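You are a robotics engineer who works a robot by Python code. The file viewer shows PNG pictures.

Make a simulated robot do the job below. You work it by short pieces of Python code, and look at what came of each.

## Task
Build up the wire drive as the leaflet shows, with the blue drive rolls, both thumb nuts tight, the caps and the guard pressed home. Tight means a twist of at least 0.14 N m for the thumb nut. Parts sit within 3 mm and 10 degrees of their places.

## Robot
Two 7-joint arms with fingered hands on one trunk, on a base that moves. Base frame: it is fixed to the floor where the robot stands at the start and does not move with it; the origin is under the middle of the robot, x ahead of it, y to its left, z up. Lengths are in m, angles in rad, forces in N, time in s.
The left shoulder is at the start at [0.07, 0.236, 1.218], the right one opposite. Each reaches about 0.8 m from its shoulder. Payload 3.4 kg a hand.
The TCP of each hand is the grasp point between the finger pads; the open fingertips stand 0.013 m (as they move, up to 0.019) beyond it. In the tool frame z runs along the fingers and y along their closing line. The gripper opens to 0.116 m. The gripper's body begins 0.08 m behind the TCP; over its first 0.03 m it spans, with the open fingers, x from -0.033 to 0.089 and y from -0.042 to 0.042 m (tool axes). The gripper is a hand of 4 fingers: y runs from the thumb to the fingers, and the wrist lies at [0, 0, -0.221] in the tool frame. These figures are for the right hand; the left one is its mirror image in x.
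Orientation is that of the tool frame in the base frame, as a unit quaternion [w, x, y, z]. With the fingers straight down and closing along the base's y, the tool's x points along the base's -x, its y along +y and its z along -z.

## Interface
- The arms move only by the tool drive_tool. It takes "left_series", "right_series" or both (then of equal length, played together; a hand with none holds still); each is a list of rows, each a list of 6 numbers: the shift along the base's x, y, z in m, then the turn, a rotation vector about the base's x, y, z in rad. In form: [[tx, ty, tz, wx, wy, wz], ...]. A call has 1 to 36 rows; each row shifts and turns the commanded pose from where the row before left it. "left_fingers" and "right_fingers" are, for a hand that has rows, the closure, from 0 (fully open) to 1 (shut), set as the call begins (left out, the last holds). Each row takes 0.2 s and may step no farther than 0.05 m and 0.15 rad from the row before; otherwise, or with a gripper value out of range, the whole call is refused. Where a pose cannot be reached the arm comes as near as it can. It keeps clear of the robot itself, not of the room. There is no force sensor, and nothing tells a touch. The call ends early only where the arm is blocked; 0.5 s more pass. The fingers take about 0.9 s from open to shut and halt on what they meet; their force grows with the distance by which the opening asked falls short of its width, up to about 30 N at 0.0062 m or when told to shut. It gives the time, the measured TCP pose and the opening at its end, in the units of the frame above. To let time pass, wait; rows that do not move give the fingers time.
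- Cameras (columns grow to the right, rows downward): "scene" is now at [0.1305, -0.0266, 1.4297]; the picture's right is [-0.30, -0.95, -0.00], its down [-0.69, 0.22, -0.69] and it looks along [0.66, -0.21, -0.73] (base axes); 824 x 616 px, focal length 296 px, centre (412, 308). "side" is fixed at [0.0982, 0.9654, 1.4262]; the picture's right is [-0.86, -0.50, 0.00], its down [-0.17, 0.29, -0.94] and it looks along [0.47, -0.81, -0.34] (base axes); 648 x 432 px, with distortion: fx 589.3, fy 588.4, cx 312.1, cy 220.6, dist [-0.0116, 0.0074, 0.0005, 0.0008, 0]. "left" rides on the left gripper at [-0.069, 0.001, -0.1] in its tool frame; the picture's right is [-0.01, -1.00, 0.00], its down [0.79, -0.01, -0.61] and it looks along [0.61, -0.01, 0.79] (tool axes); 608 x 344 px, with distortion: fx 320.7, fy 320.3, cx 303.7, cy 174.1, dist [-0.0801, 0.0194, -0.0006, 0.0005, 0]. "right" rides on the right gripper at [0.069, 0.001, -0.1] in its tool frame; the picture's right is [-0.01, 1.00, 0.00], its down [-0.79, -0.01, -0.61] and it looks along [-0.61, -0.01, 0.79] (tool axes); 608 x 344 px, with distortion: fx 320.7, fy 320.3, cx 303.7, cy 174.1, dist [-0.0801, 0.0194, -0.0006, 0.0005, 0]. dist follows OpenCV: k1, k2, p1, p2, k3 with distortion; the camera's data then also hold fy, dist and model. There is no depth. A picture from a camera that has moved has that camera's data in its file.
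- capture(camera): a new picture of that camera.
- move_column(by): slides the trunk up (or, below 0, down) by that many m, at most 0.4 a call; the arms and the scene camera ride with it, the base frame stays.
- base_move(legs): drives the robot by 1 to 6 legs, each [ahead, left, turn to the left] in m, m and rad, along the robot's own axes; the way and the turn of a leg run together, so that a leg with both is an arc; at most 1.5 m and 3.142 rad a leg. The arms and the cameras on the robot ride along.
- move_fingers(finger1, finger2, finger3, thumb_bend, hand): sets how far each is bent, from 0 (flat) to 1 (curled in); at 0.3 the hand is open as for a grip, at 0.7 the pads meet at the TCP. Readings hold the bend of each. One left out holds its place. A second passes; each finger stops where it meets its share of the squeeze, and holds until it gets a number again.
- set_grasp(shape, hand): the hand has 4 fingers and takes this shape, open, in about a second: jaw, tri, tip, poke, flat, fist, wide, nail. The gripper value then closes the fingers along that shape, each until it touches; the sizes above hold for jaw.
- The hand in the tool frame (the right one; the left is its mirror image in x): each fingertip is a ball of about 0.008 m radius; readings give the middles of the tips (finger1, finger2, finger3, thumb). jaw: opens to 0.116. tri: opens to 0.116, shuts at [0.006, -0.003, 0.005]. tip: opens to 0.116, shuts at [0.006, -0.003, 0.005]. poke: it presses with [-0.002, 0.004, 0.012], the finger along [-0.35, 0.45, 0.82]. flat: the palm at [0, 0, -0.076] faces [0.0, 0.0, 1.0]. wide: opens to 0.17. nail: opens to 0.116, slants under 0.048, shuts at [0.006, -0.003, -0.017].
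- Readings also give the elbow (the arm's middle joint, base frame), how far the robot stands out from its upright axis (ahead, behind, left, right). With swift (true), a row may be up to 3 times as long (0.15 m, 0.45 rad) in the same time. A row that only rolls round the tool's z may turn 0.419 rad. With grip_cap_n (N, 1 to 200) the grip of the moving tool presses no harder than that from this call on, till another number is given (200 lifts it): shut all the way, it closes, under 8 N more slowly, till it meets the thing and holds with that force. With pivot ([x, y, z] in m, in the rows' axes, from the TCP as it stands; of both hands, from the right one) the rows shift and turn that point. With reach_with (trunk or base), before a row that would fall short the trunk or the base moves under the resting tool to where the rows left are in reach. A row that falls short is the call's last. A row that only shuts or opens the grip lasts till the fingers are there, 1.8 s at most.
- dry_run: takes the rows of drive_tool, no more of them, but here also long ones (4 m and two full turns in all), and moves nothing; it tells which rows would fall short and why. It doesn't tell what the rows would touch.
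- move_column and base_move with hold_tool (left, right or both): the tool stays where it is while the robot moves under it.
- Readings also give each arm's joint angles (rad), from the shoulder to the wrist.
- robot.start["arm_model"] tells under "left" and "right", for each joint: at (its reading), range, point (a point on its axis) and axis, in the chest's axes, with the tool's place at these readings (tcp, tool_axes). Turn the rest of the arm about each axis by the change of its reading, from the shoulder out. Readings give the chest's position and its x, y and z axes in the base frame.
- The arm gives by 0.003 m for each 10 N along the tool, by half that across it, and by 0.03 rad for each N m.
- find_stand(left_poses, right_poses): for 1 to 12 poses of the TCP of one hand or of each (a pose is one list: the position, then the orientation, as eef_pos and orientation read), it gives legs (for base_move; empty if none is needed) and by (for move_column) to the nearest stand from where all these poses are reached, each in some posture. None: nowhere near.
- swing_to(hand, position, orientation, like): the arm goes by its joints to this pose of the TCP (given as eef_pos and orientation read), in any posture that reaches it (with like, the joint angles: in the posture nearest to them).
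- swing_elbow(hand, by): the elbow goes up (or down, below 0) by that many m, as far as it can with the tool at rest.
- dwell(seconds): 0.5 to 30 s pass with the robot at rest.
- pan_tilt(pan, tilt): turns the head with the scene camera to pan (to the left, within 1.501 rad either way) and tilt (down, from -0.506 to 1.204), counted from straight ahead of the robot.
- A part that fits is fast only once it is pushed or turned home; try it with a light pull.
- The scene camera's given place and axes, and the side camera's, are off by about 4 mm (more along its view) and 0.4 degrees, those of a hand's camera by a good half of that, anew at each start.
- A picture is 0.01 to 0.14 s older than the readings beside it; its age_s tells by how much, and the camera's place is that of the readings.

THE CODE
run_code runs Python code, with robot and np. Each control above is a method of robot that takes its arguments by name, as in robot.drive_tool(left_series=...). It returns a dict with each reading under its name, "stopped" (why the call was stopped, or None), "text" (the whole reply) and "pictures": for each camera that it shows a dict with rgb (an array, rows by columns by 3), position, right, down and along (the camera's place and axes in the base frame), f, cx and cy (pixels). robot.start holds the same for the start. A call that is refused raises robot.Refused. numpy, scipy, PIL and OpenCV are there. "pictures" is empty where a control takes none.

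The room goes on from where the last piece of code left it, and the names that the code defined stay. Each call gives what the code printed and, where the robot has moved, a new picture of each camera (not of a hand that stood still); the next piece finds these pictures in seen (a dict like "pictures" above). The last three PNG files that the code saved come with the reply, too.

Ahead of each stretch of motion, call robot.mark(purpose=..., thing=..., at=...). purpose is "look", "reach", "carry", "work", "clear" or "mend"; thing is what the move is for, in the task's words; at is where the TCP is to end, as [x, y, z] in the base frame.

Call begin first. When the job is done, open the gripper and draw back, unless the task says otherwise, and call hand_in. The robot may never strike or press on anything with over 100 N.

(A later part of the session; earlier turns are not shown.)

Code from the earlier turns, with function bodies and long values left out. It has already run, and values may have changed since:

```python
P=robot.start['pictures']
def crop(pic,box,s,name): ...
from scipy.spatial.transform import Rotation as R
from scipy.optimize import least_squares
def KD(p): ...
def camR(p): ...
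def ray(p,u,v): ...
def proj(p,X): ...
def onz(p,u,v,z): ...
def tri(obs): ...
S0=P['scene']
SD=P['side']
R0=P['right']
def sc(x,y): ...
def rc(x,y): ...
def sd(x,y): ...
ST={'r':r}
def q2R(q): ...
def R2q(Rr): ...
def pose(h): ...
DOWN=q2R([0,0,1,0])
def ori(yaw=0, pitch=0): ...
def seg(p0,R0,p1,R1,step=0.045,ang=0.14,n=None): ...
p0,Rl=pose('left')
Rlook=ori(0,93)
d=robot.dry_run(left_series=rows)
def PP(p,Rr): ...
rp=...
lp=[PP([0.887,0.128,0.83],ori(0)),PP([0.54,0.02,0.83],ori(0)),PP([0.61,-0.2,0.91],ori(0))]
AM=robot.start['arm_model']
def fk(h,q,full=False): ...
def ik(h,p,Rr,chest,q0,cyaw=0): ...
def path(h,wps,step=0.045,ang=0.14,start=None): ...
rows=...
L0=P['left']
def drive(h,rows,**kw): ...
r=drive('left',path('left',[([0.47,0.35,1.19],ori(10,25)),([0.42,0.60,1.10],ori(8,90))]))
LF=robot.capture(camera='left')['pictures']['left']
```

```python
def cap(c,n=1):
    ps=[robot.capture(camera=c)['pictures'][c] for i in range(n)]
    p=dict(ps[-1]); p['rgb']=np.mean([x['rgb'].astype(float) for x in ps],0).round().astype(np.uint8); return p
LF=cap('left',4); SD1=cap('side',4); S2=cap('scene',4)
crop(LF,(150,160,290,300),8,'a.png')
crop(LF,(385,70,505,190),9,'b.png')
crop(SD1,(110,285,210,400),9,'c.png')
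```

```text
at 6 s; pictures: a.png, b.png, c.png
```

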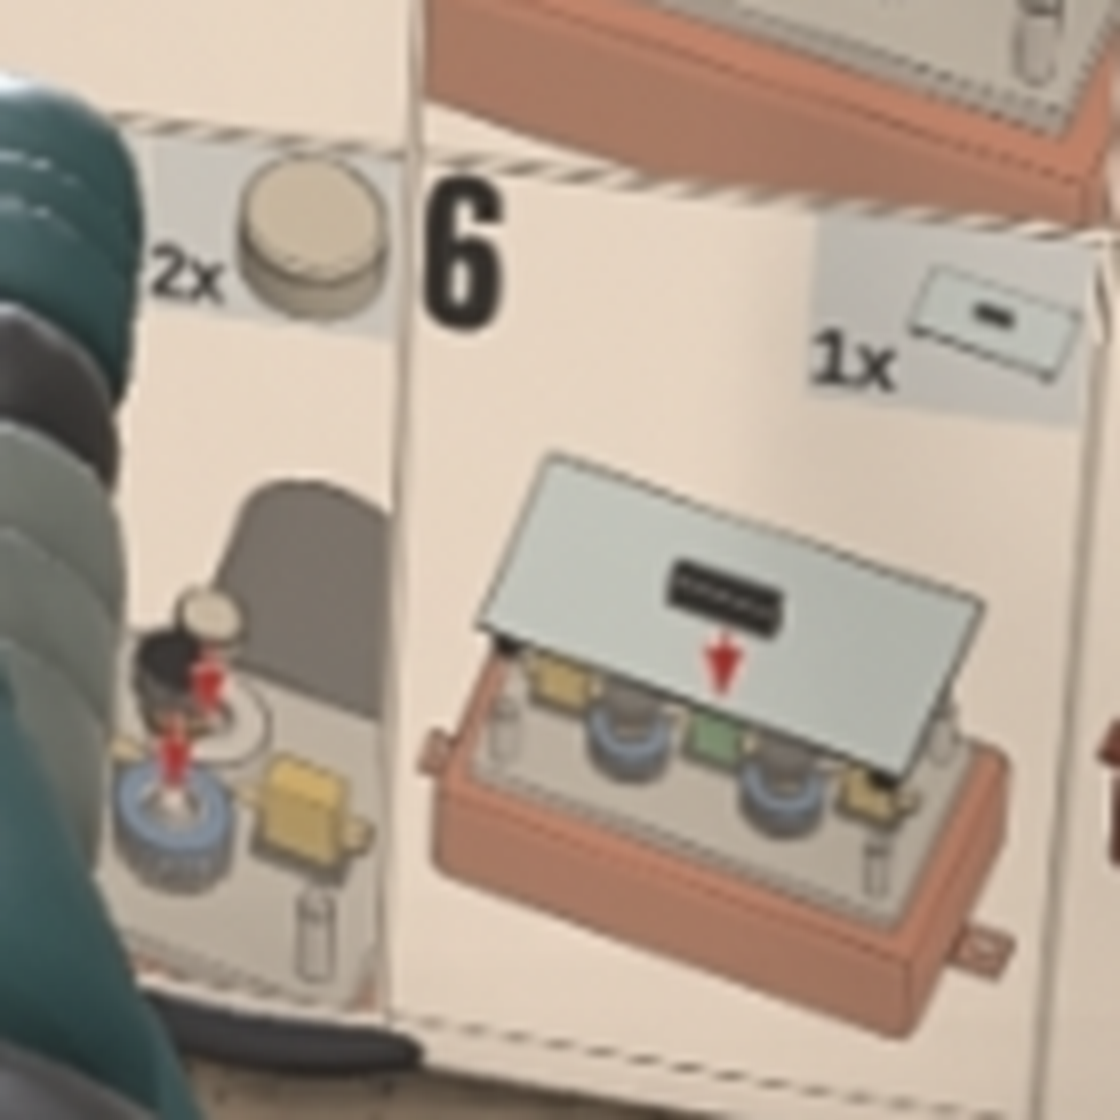

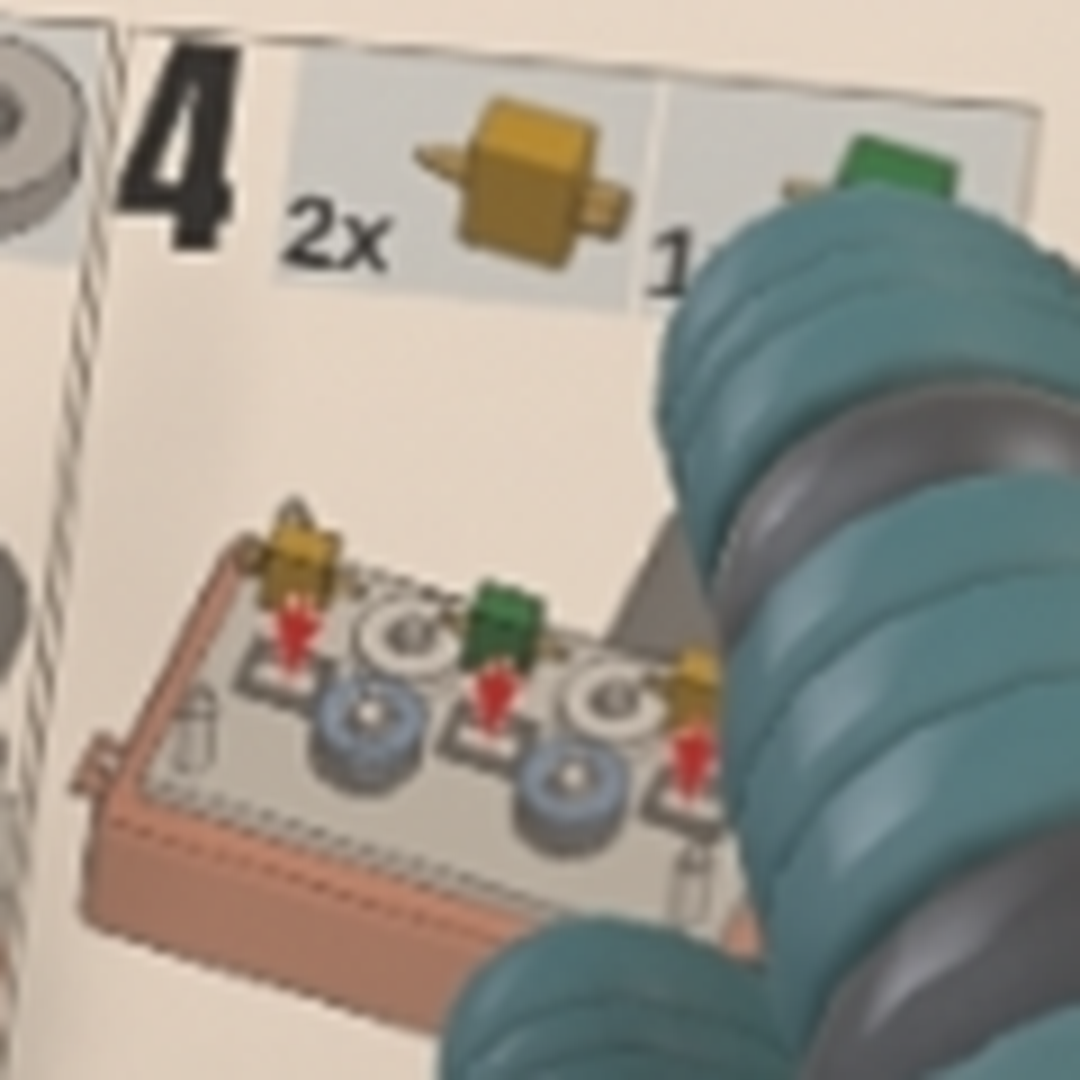

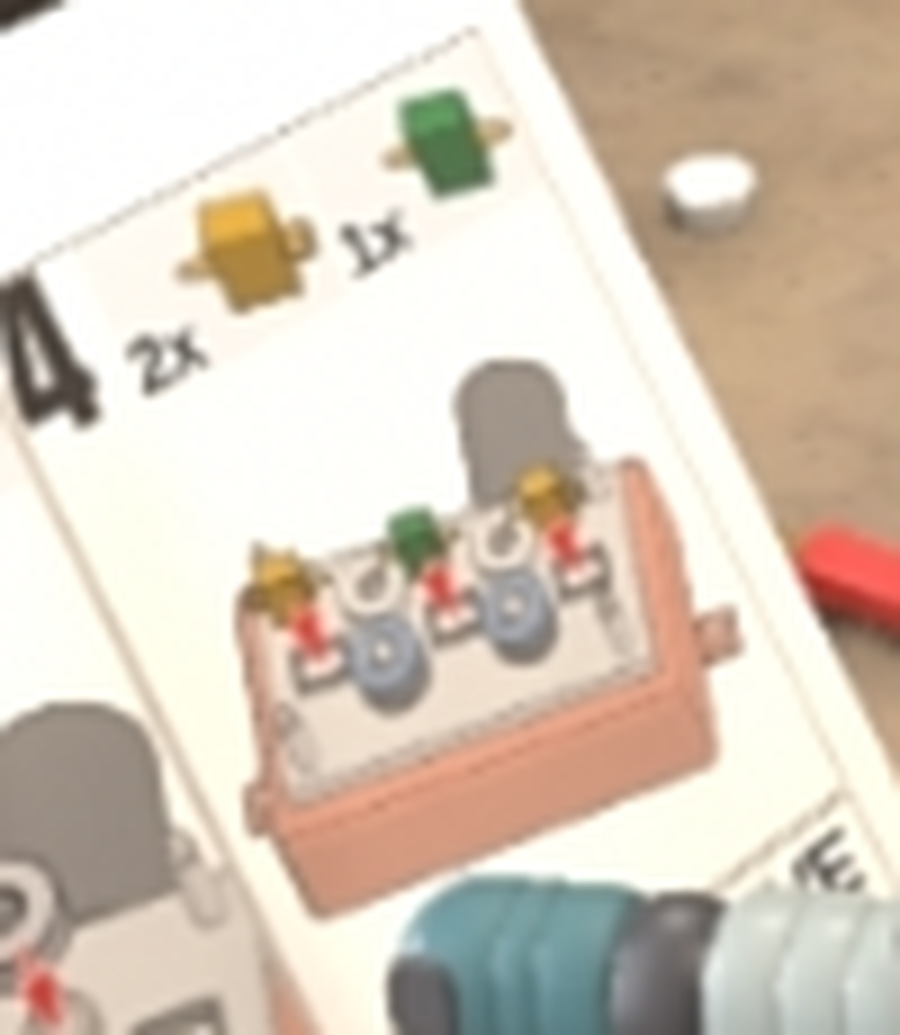

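```python
print('wall corner',tri([(S0,516,58),(SD,281,49)]))
print('table far right',tri([(S0,486,210),(SD,287,196)]))
print('table near right',tri([(S0,597,332),(SD,487,233),(R0,80,105)]))
print('ext top',tri([(L0,545,135),(SD,620,352)]))
crop(S2,(600,380,824,600),6,'a.png')
crop(SD1,(300,195,460,315),9,'b.png')
R1=cap('right',4)
crop(R1,(310,150,460,290),8,'c.png')
print({a:b for a,b in S2.items() if a!='rgb'})
```

```text
wall corner (array([ 1.1851, -0.7073,  1.3001]), [[0.2, -1.6], [0.2, 1.2]])
table far right (array([ 1.1517, -0.6827,  0.8084]), [[-0.2, -1.4], [0.8, 1.5]])
table near right (array([ 0.4497, -0.6389,  0.8235]), [[-0.1, -0.7], [1.2, 0.7], [0.7, 1.5]])
ext top (array([ 0.0653, -0.6483,  0.5546]), [[-0.9, -1.8], [1.7, -1.2]])
{'position': array([0.1135, 0.0585, 1.4373]), 'right': array([ 0.6814, -0.7319, -0.0003]), 'down': array([-0.4837, -0.45  , -0.7507]), 'along': array([ 0.5493,  0.5117, -0.6606]), 'f': 295.5, 'cx': 412.0, 'cy': 308.0, 'age_s': 0.015}
at 6 s; pictures: a.png, b.png, c.png
```

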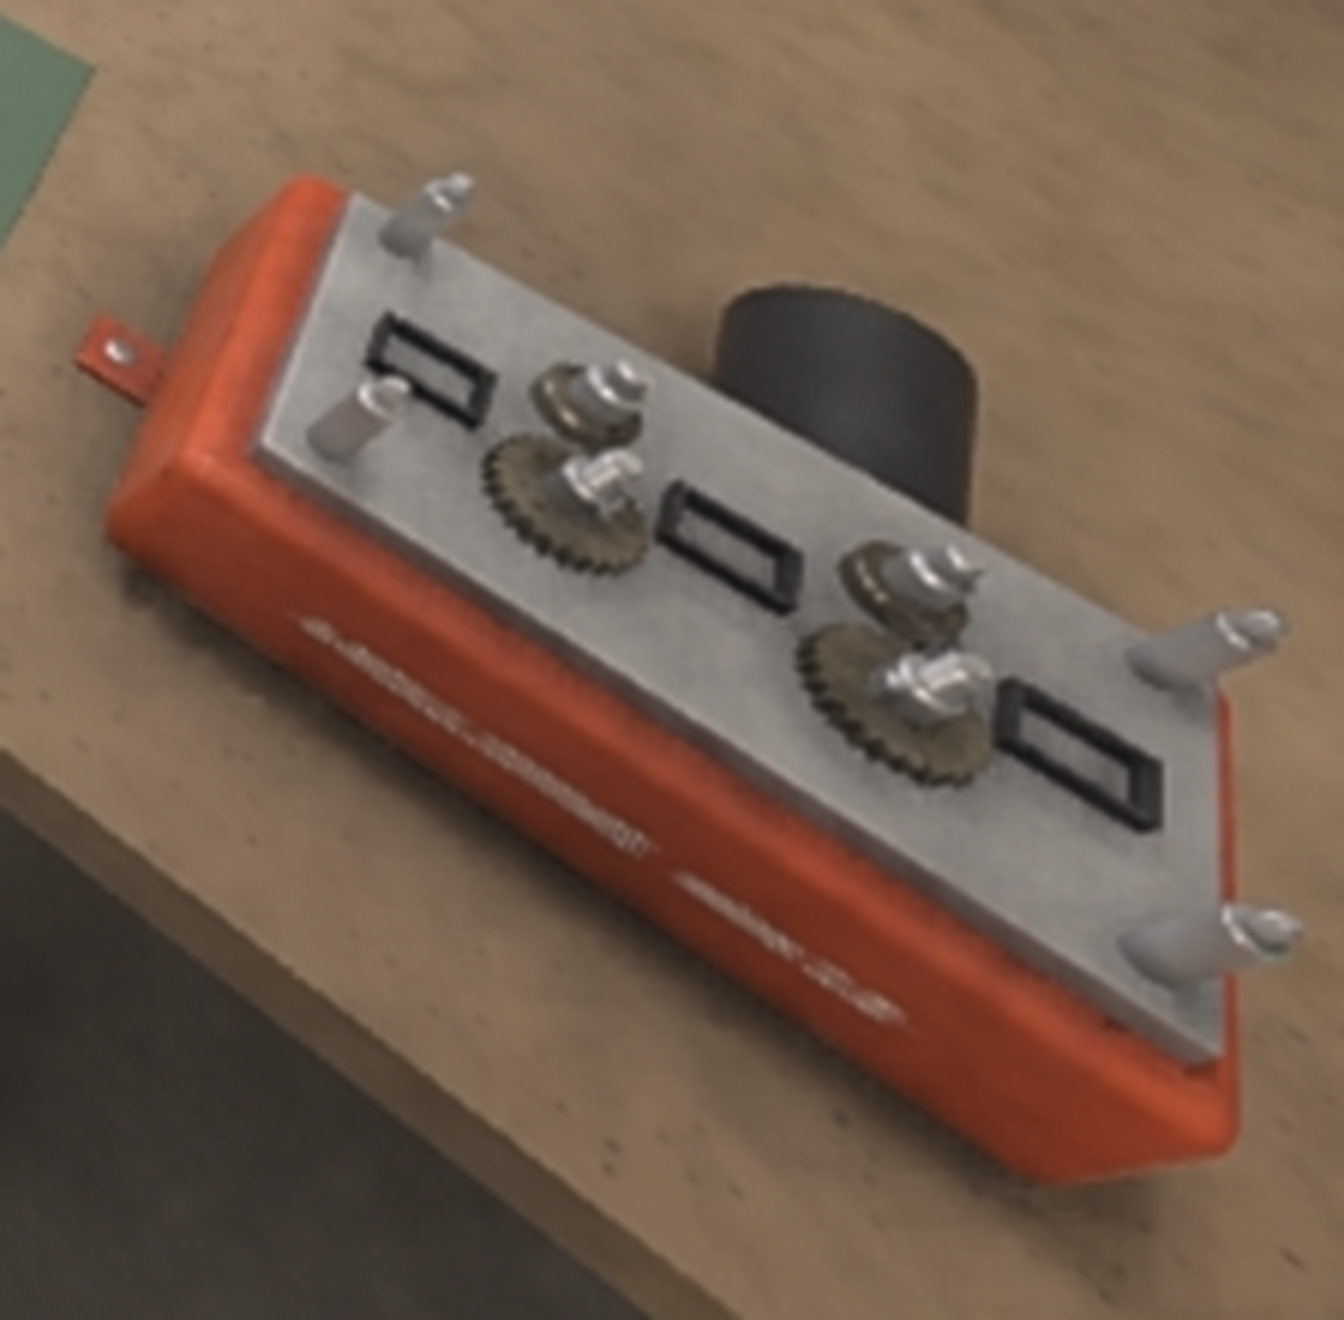

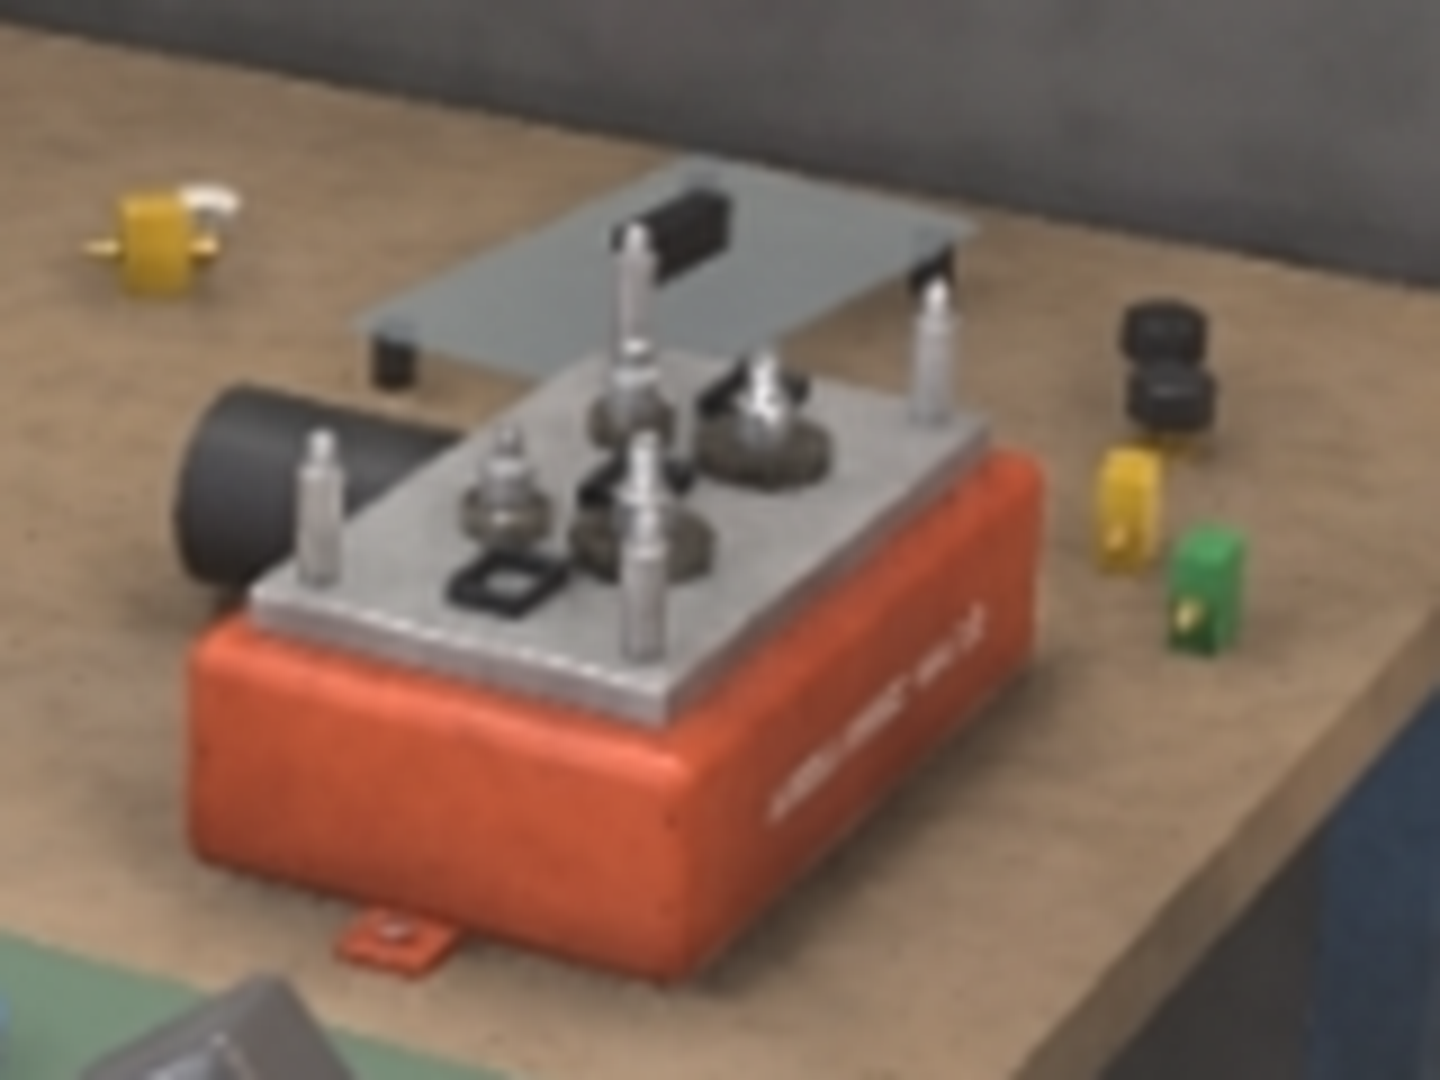

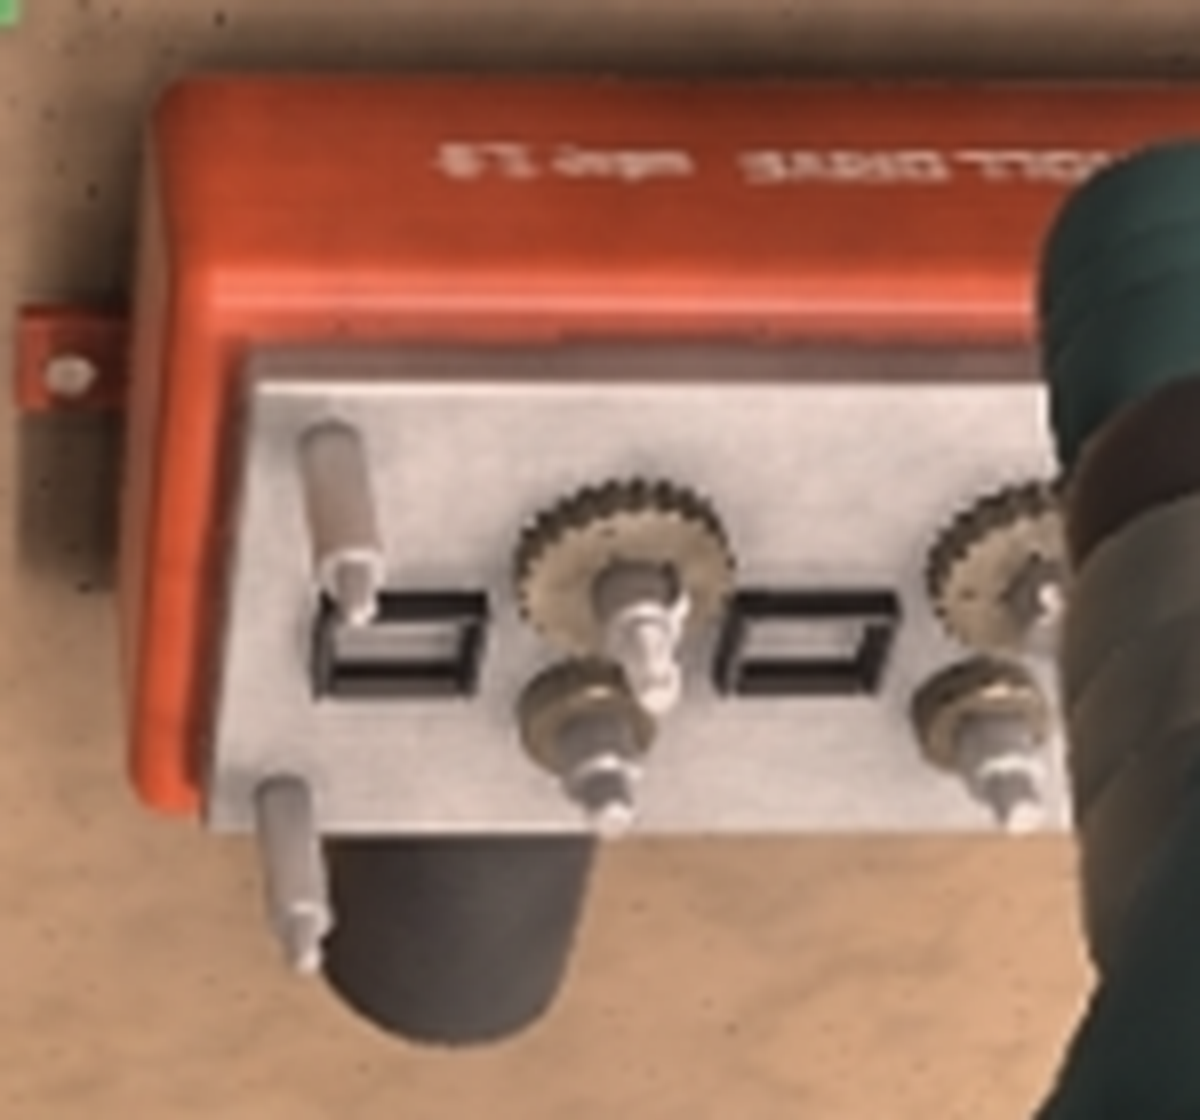

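```python
robot.mark(purpose="look", thing="leaflet", at=[0.42,0.645,1.07])
rows=path('left',[([0.425,0.65,1.065],ori(24,84))])
print(robot.dry_run(left_series=rows)['text'])
r=drive('left',rows)
LF2=cap('left',4)
crop(LF2,(170,90,350,270),6.5,'a.png')
```

```text
every row is in reach
left fingertips at the last pose, as now bent (base frame): [[0.405, 0.714, 1.083], [0.402, 0.712, 1.045], [0.455, 0.592, 1.045], [0.459, 0.593, 1.083]]
left stopped None t 7.7 pos [0.4251 0.6496 1.0652] rot [ 17.43 -82.73  19.33] w 0.116 q [1.59, 2.115, -1.988, 1.911, -0.974, -0.356, -2.26]
at 8 s; pictures: scene, left, side, a.png
```

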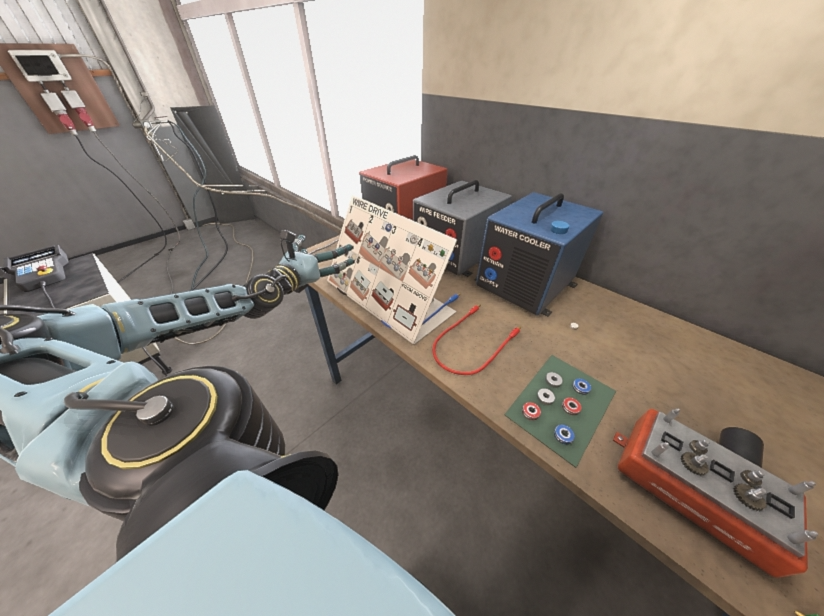

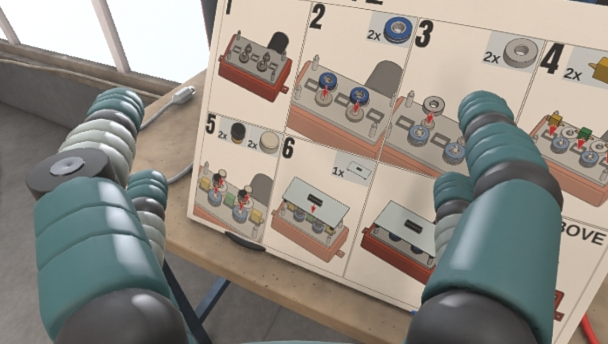

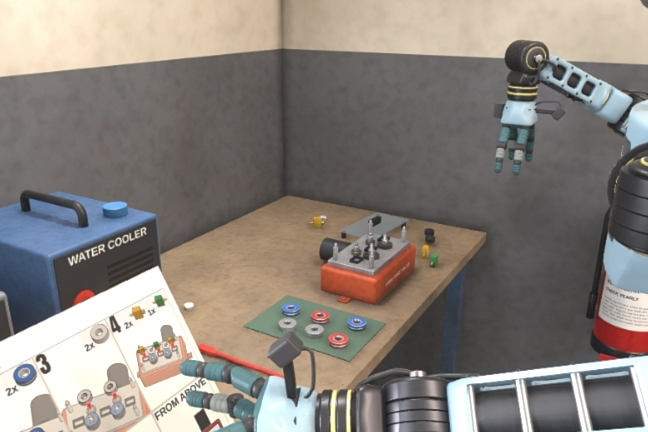

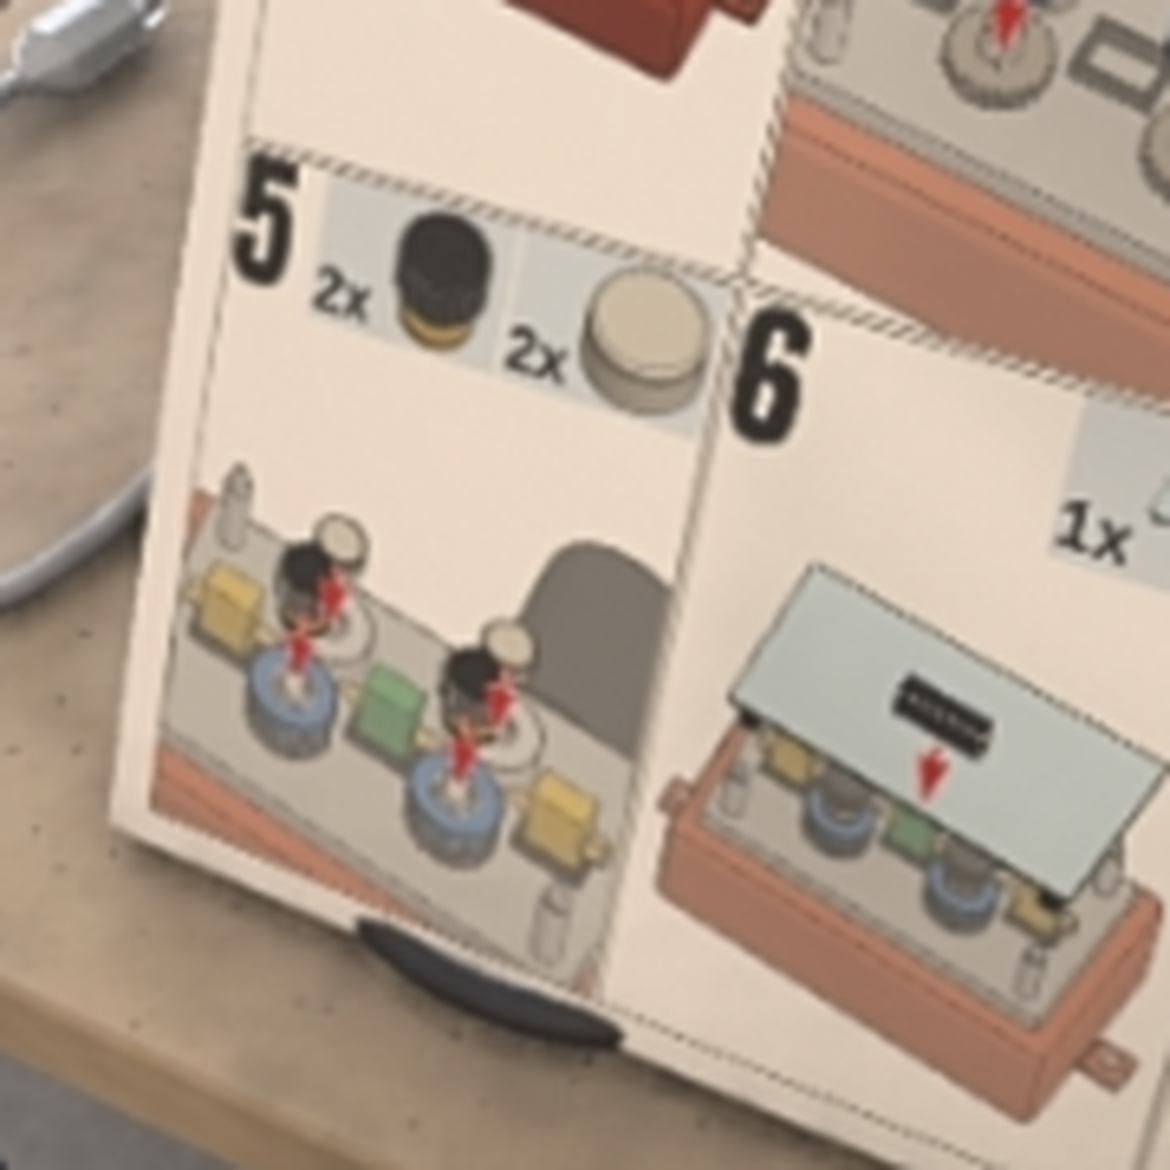

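```python
robot.mark(purpose="reach", thing="blue drive roll", at=[0.56,0.03,1.0])
r=robot.set_grasp(shape='tip',hand='left'); ST['r']=r
print(r['left_bend'],r['left_fingertips'],r['left_width'])
wps=[([0.42,0.58,1.08],ori(8,80)),([0.40,0.36,1.02],ori(0,25)),([0.32,0.07,1.0],ori(0,0))]
rows=path('left',wps);print(len(rows))
print(robot.dry_run(left_series=rows)['text'])
print('cooler',onz(S2,537,316,0.822),onz(S2,471,287,0.822),onz(S2,572,285,0.822), onz(S2,547,313,0.822))
print(tri([(S2,561,251),(SD,52,259)]),tri([(S2,561,251),(SD,156,214)]))
```

```text
[0.3, 0.3, 0.3, 0.3] [[-0.0193, 0.0665, 0.0054], [0.019, 0.0661, 0.0041], [0.0185, -0.0665, 0.0048], [-0.0185, -0.0662, 0.0046]] 0.116
17
every row is in reach
left fingertips at the last pose, as now bent (base frame): [[0.34, 0.138, 0.994], [0.302, 0.138, 0.994], [0.302, 0.006, 0.994], [0.34, 0.006, 0.994]]
cooler [0.8583 0.2301 0.822 ] [0.8427 0.4612 0.822 ] [1.0899 0.2122 0.822 ] [0.8923 0.2135 0.822 ]
(array([1.093 , 0.2856, 0.9398]), [[1.7, -3.9], [3.1, 5.9]]) (array([0.85  , 0.2292, 1.0639]), [[1.9, -4.1], [2.6, 5.2]])
at 9 s; pictures: scene, side
```

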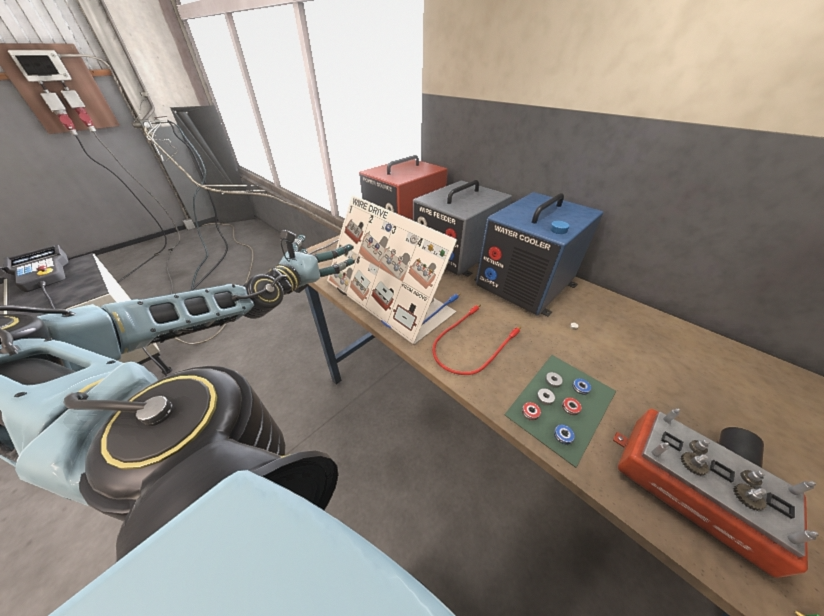

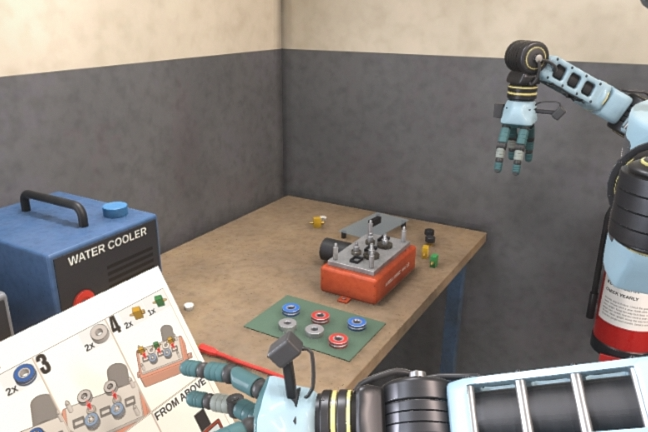

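```python
robot.mark(purpose="reach", thing="blue drive roll", at=[0.57,0.03,0.99])
r=drive('left',path('left',[([0.42,0.58,1.08],ori(8,80)),([0.40,0.36,1.02],ori(0,25)),([0.32,0.07,0.99],ori(0,0))]),left_fingers=0.45)
print(r['left_bend'],r['left_fingertips'],r['stands out'])
if r['stopped'] is None:
    r=robot.base_move(legs=[[0.245,-0.04,0.0]]); ST['r']=r
    print(r['stopped'])
    r=robot.pan_tilt(pan=-0.35,tilt=1.05); ST['r']=r
    print(r['text'])
```

```text
left stopped None t 13.4 pos [0.3244 0.0707 0.9882] rot [-0.11  0.    0.23] w 0.0625 q [1.592, 0.641, -1.623, 2.258, -1.585, 1.529, 0.051]
[0.48, 0.48, 0.48, 0.48] [[-0.0188, 0.0398, 0.0034], [0.0184, 0.0401, 0.0041], [0.0192, -0.0396, 0.0041], [-0.0185, -0.0381, 0.0042]] [0.419, 0.263, 0.436, 0.577]
None
time: 17.9
left_eef_pos: [0.5746, 0.0324, 0.99]
left_orientation: [0.0, -0.004, 1.0, 0.0]
left_width: 0.0625
left_shape: tip
left_bend: [0.48, 0.48, 0.48, 0.48]
left_fingertips: [[-0.0188, 0.0398, 0.0034], [0.0184, 0.0401, 0.0041], [0.0192, -0.0396, 0.0041], [-0.0185, -0.0381, 0.0042]]
left_joint angles: [1.592, 0.641, -1.623, 2.257, -1.585, 1.529, 0.051]
left_elbow: [0.5548, 0.3385, 1.2218]
right_eef_pos: [0.595, -0.3778, 1.108]
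right_orientation: [-0.001, -0.002, 1.0, 0.002]
right_width: 0.116
right_shape: jaw
right_bend: [0.3, 0.3, 0.3, 0.3]
right_fingertips: [[0.0188, 0.0665, 0.0054], [-0.0188, 0.0665, 0.0047], [-0.0184, -0.0667, 0.0053], [0.0188, -0.0665, 0.0046]]
right_joint angles: [0.635, 1.408, -0.194, 2.222, -1.396, 2.005, 2.327]
right_elbow: [0.3757, -0.5433, 1.1983]
trunk travel left (down, up): [-0.727, 0.213]
robot x, y, heading: [0.2512, -0.038, 0.008]
stands out: [0.419, 0.263, 0.436, 0.577]
chest position: [0.2541, -0.0409, 1.2221]
chest axes: [[1.0, 0.0036, -0.0021], [-0.0036, 1.0, 0.0009], [0.0021, -0.0009, 1.0]]
head pan, tilt: [-0.351, 1.051]
at 18 s; pictures: scene, right, left, side
```

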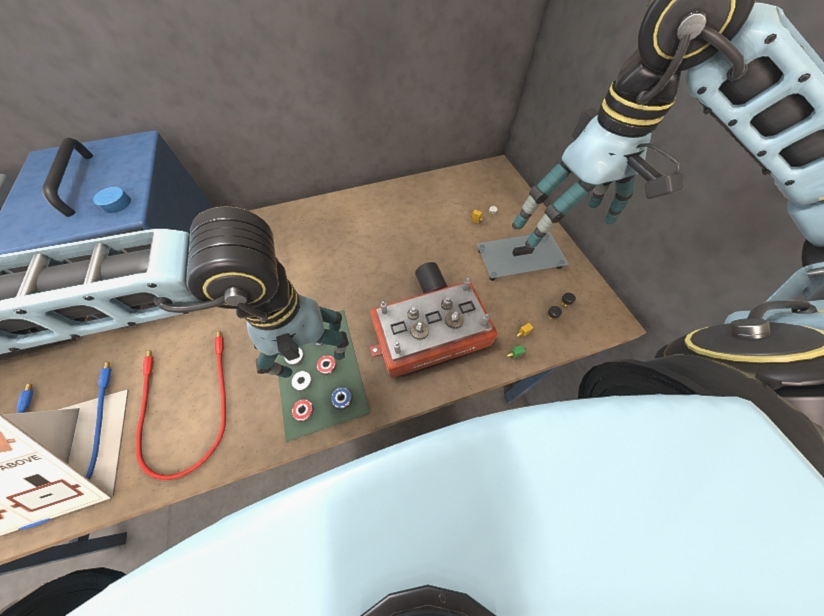

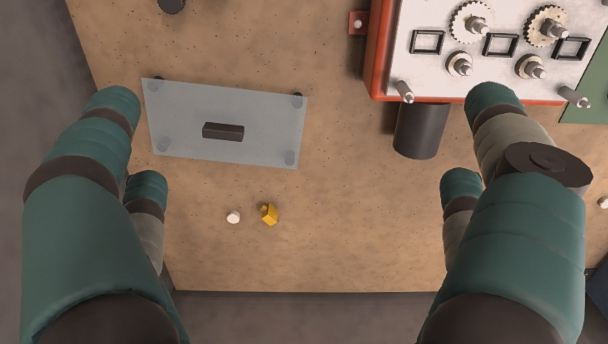

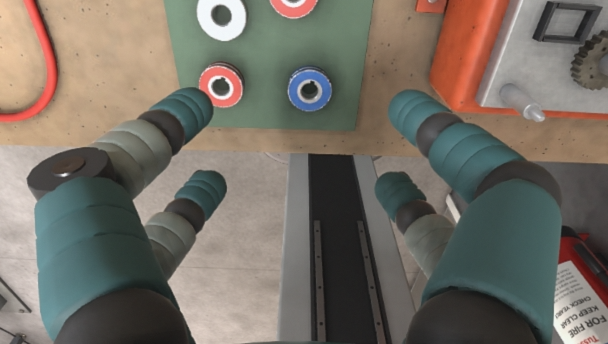

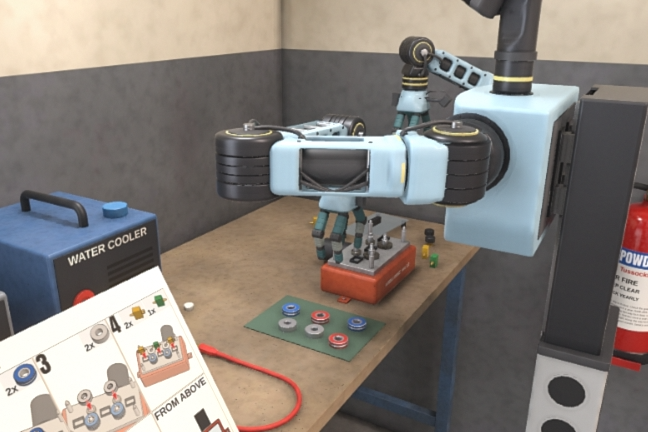

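```python
L2=cap('left',4);R2=cap('right',4);S3=cap('scene',4)
crop(L2,(190,0,350,130),8,'a.png')
crop(R2,(390,0,608,120),7,'b.png')
crop(S3,(360,190,600,390),6,'c.png')
```

```text
at 18 s; pictures: a.png, b.png, c.png
```

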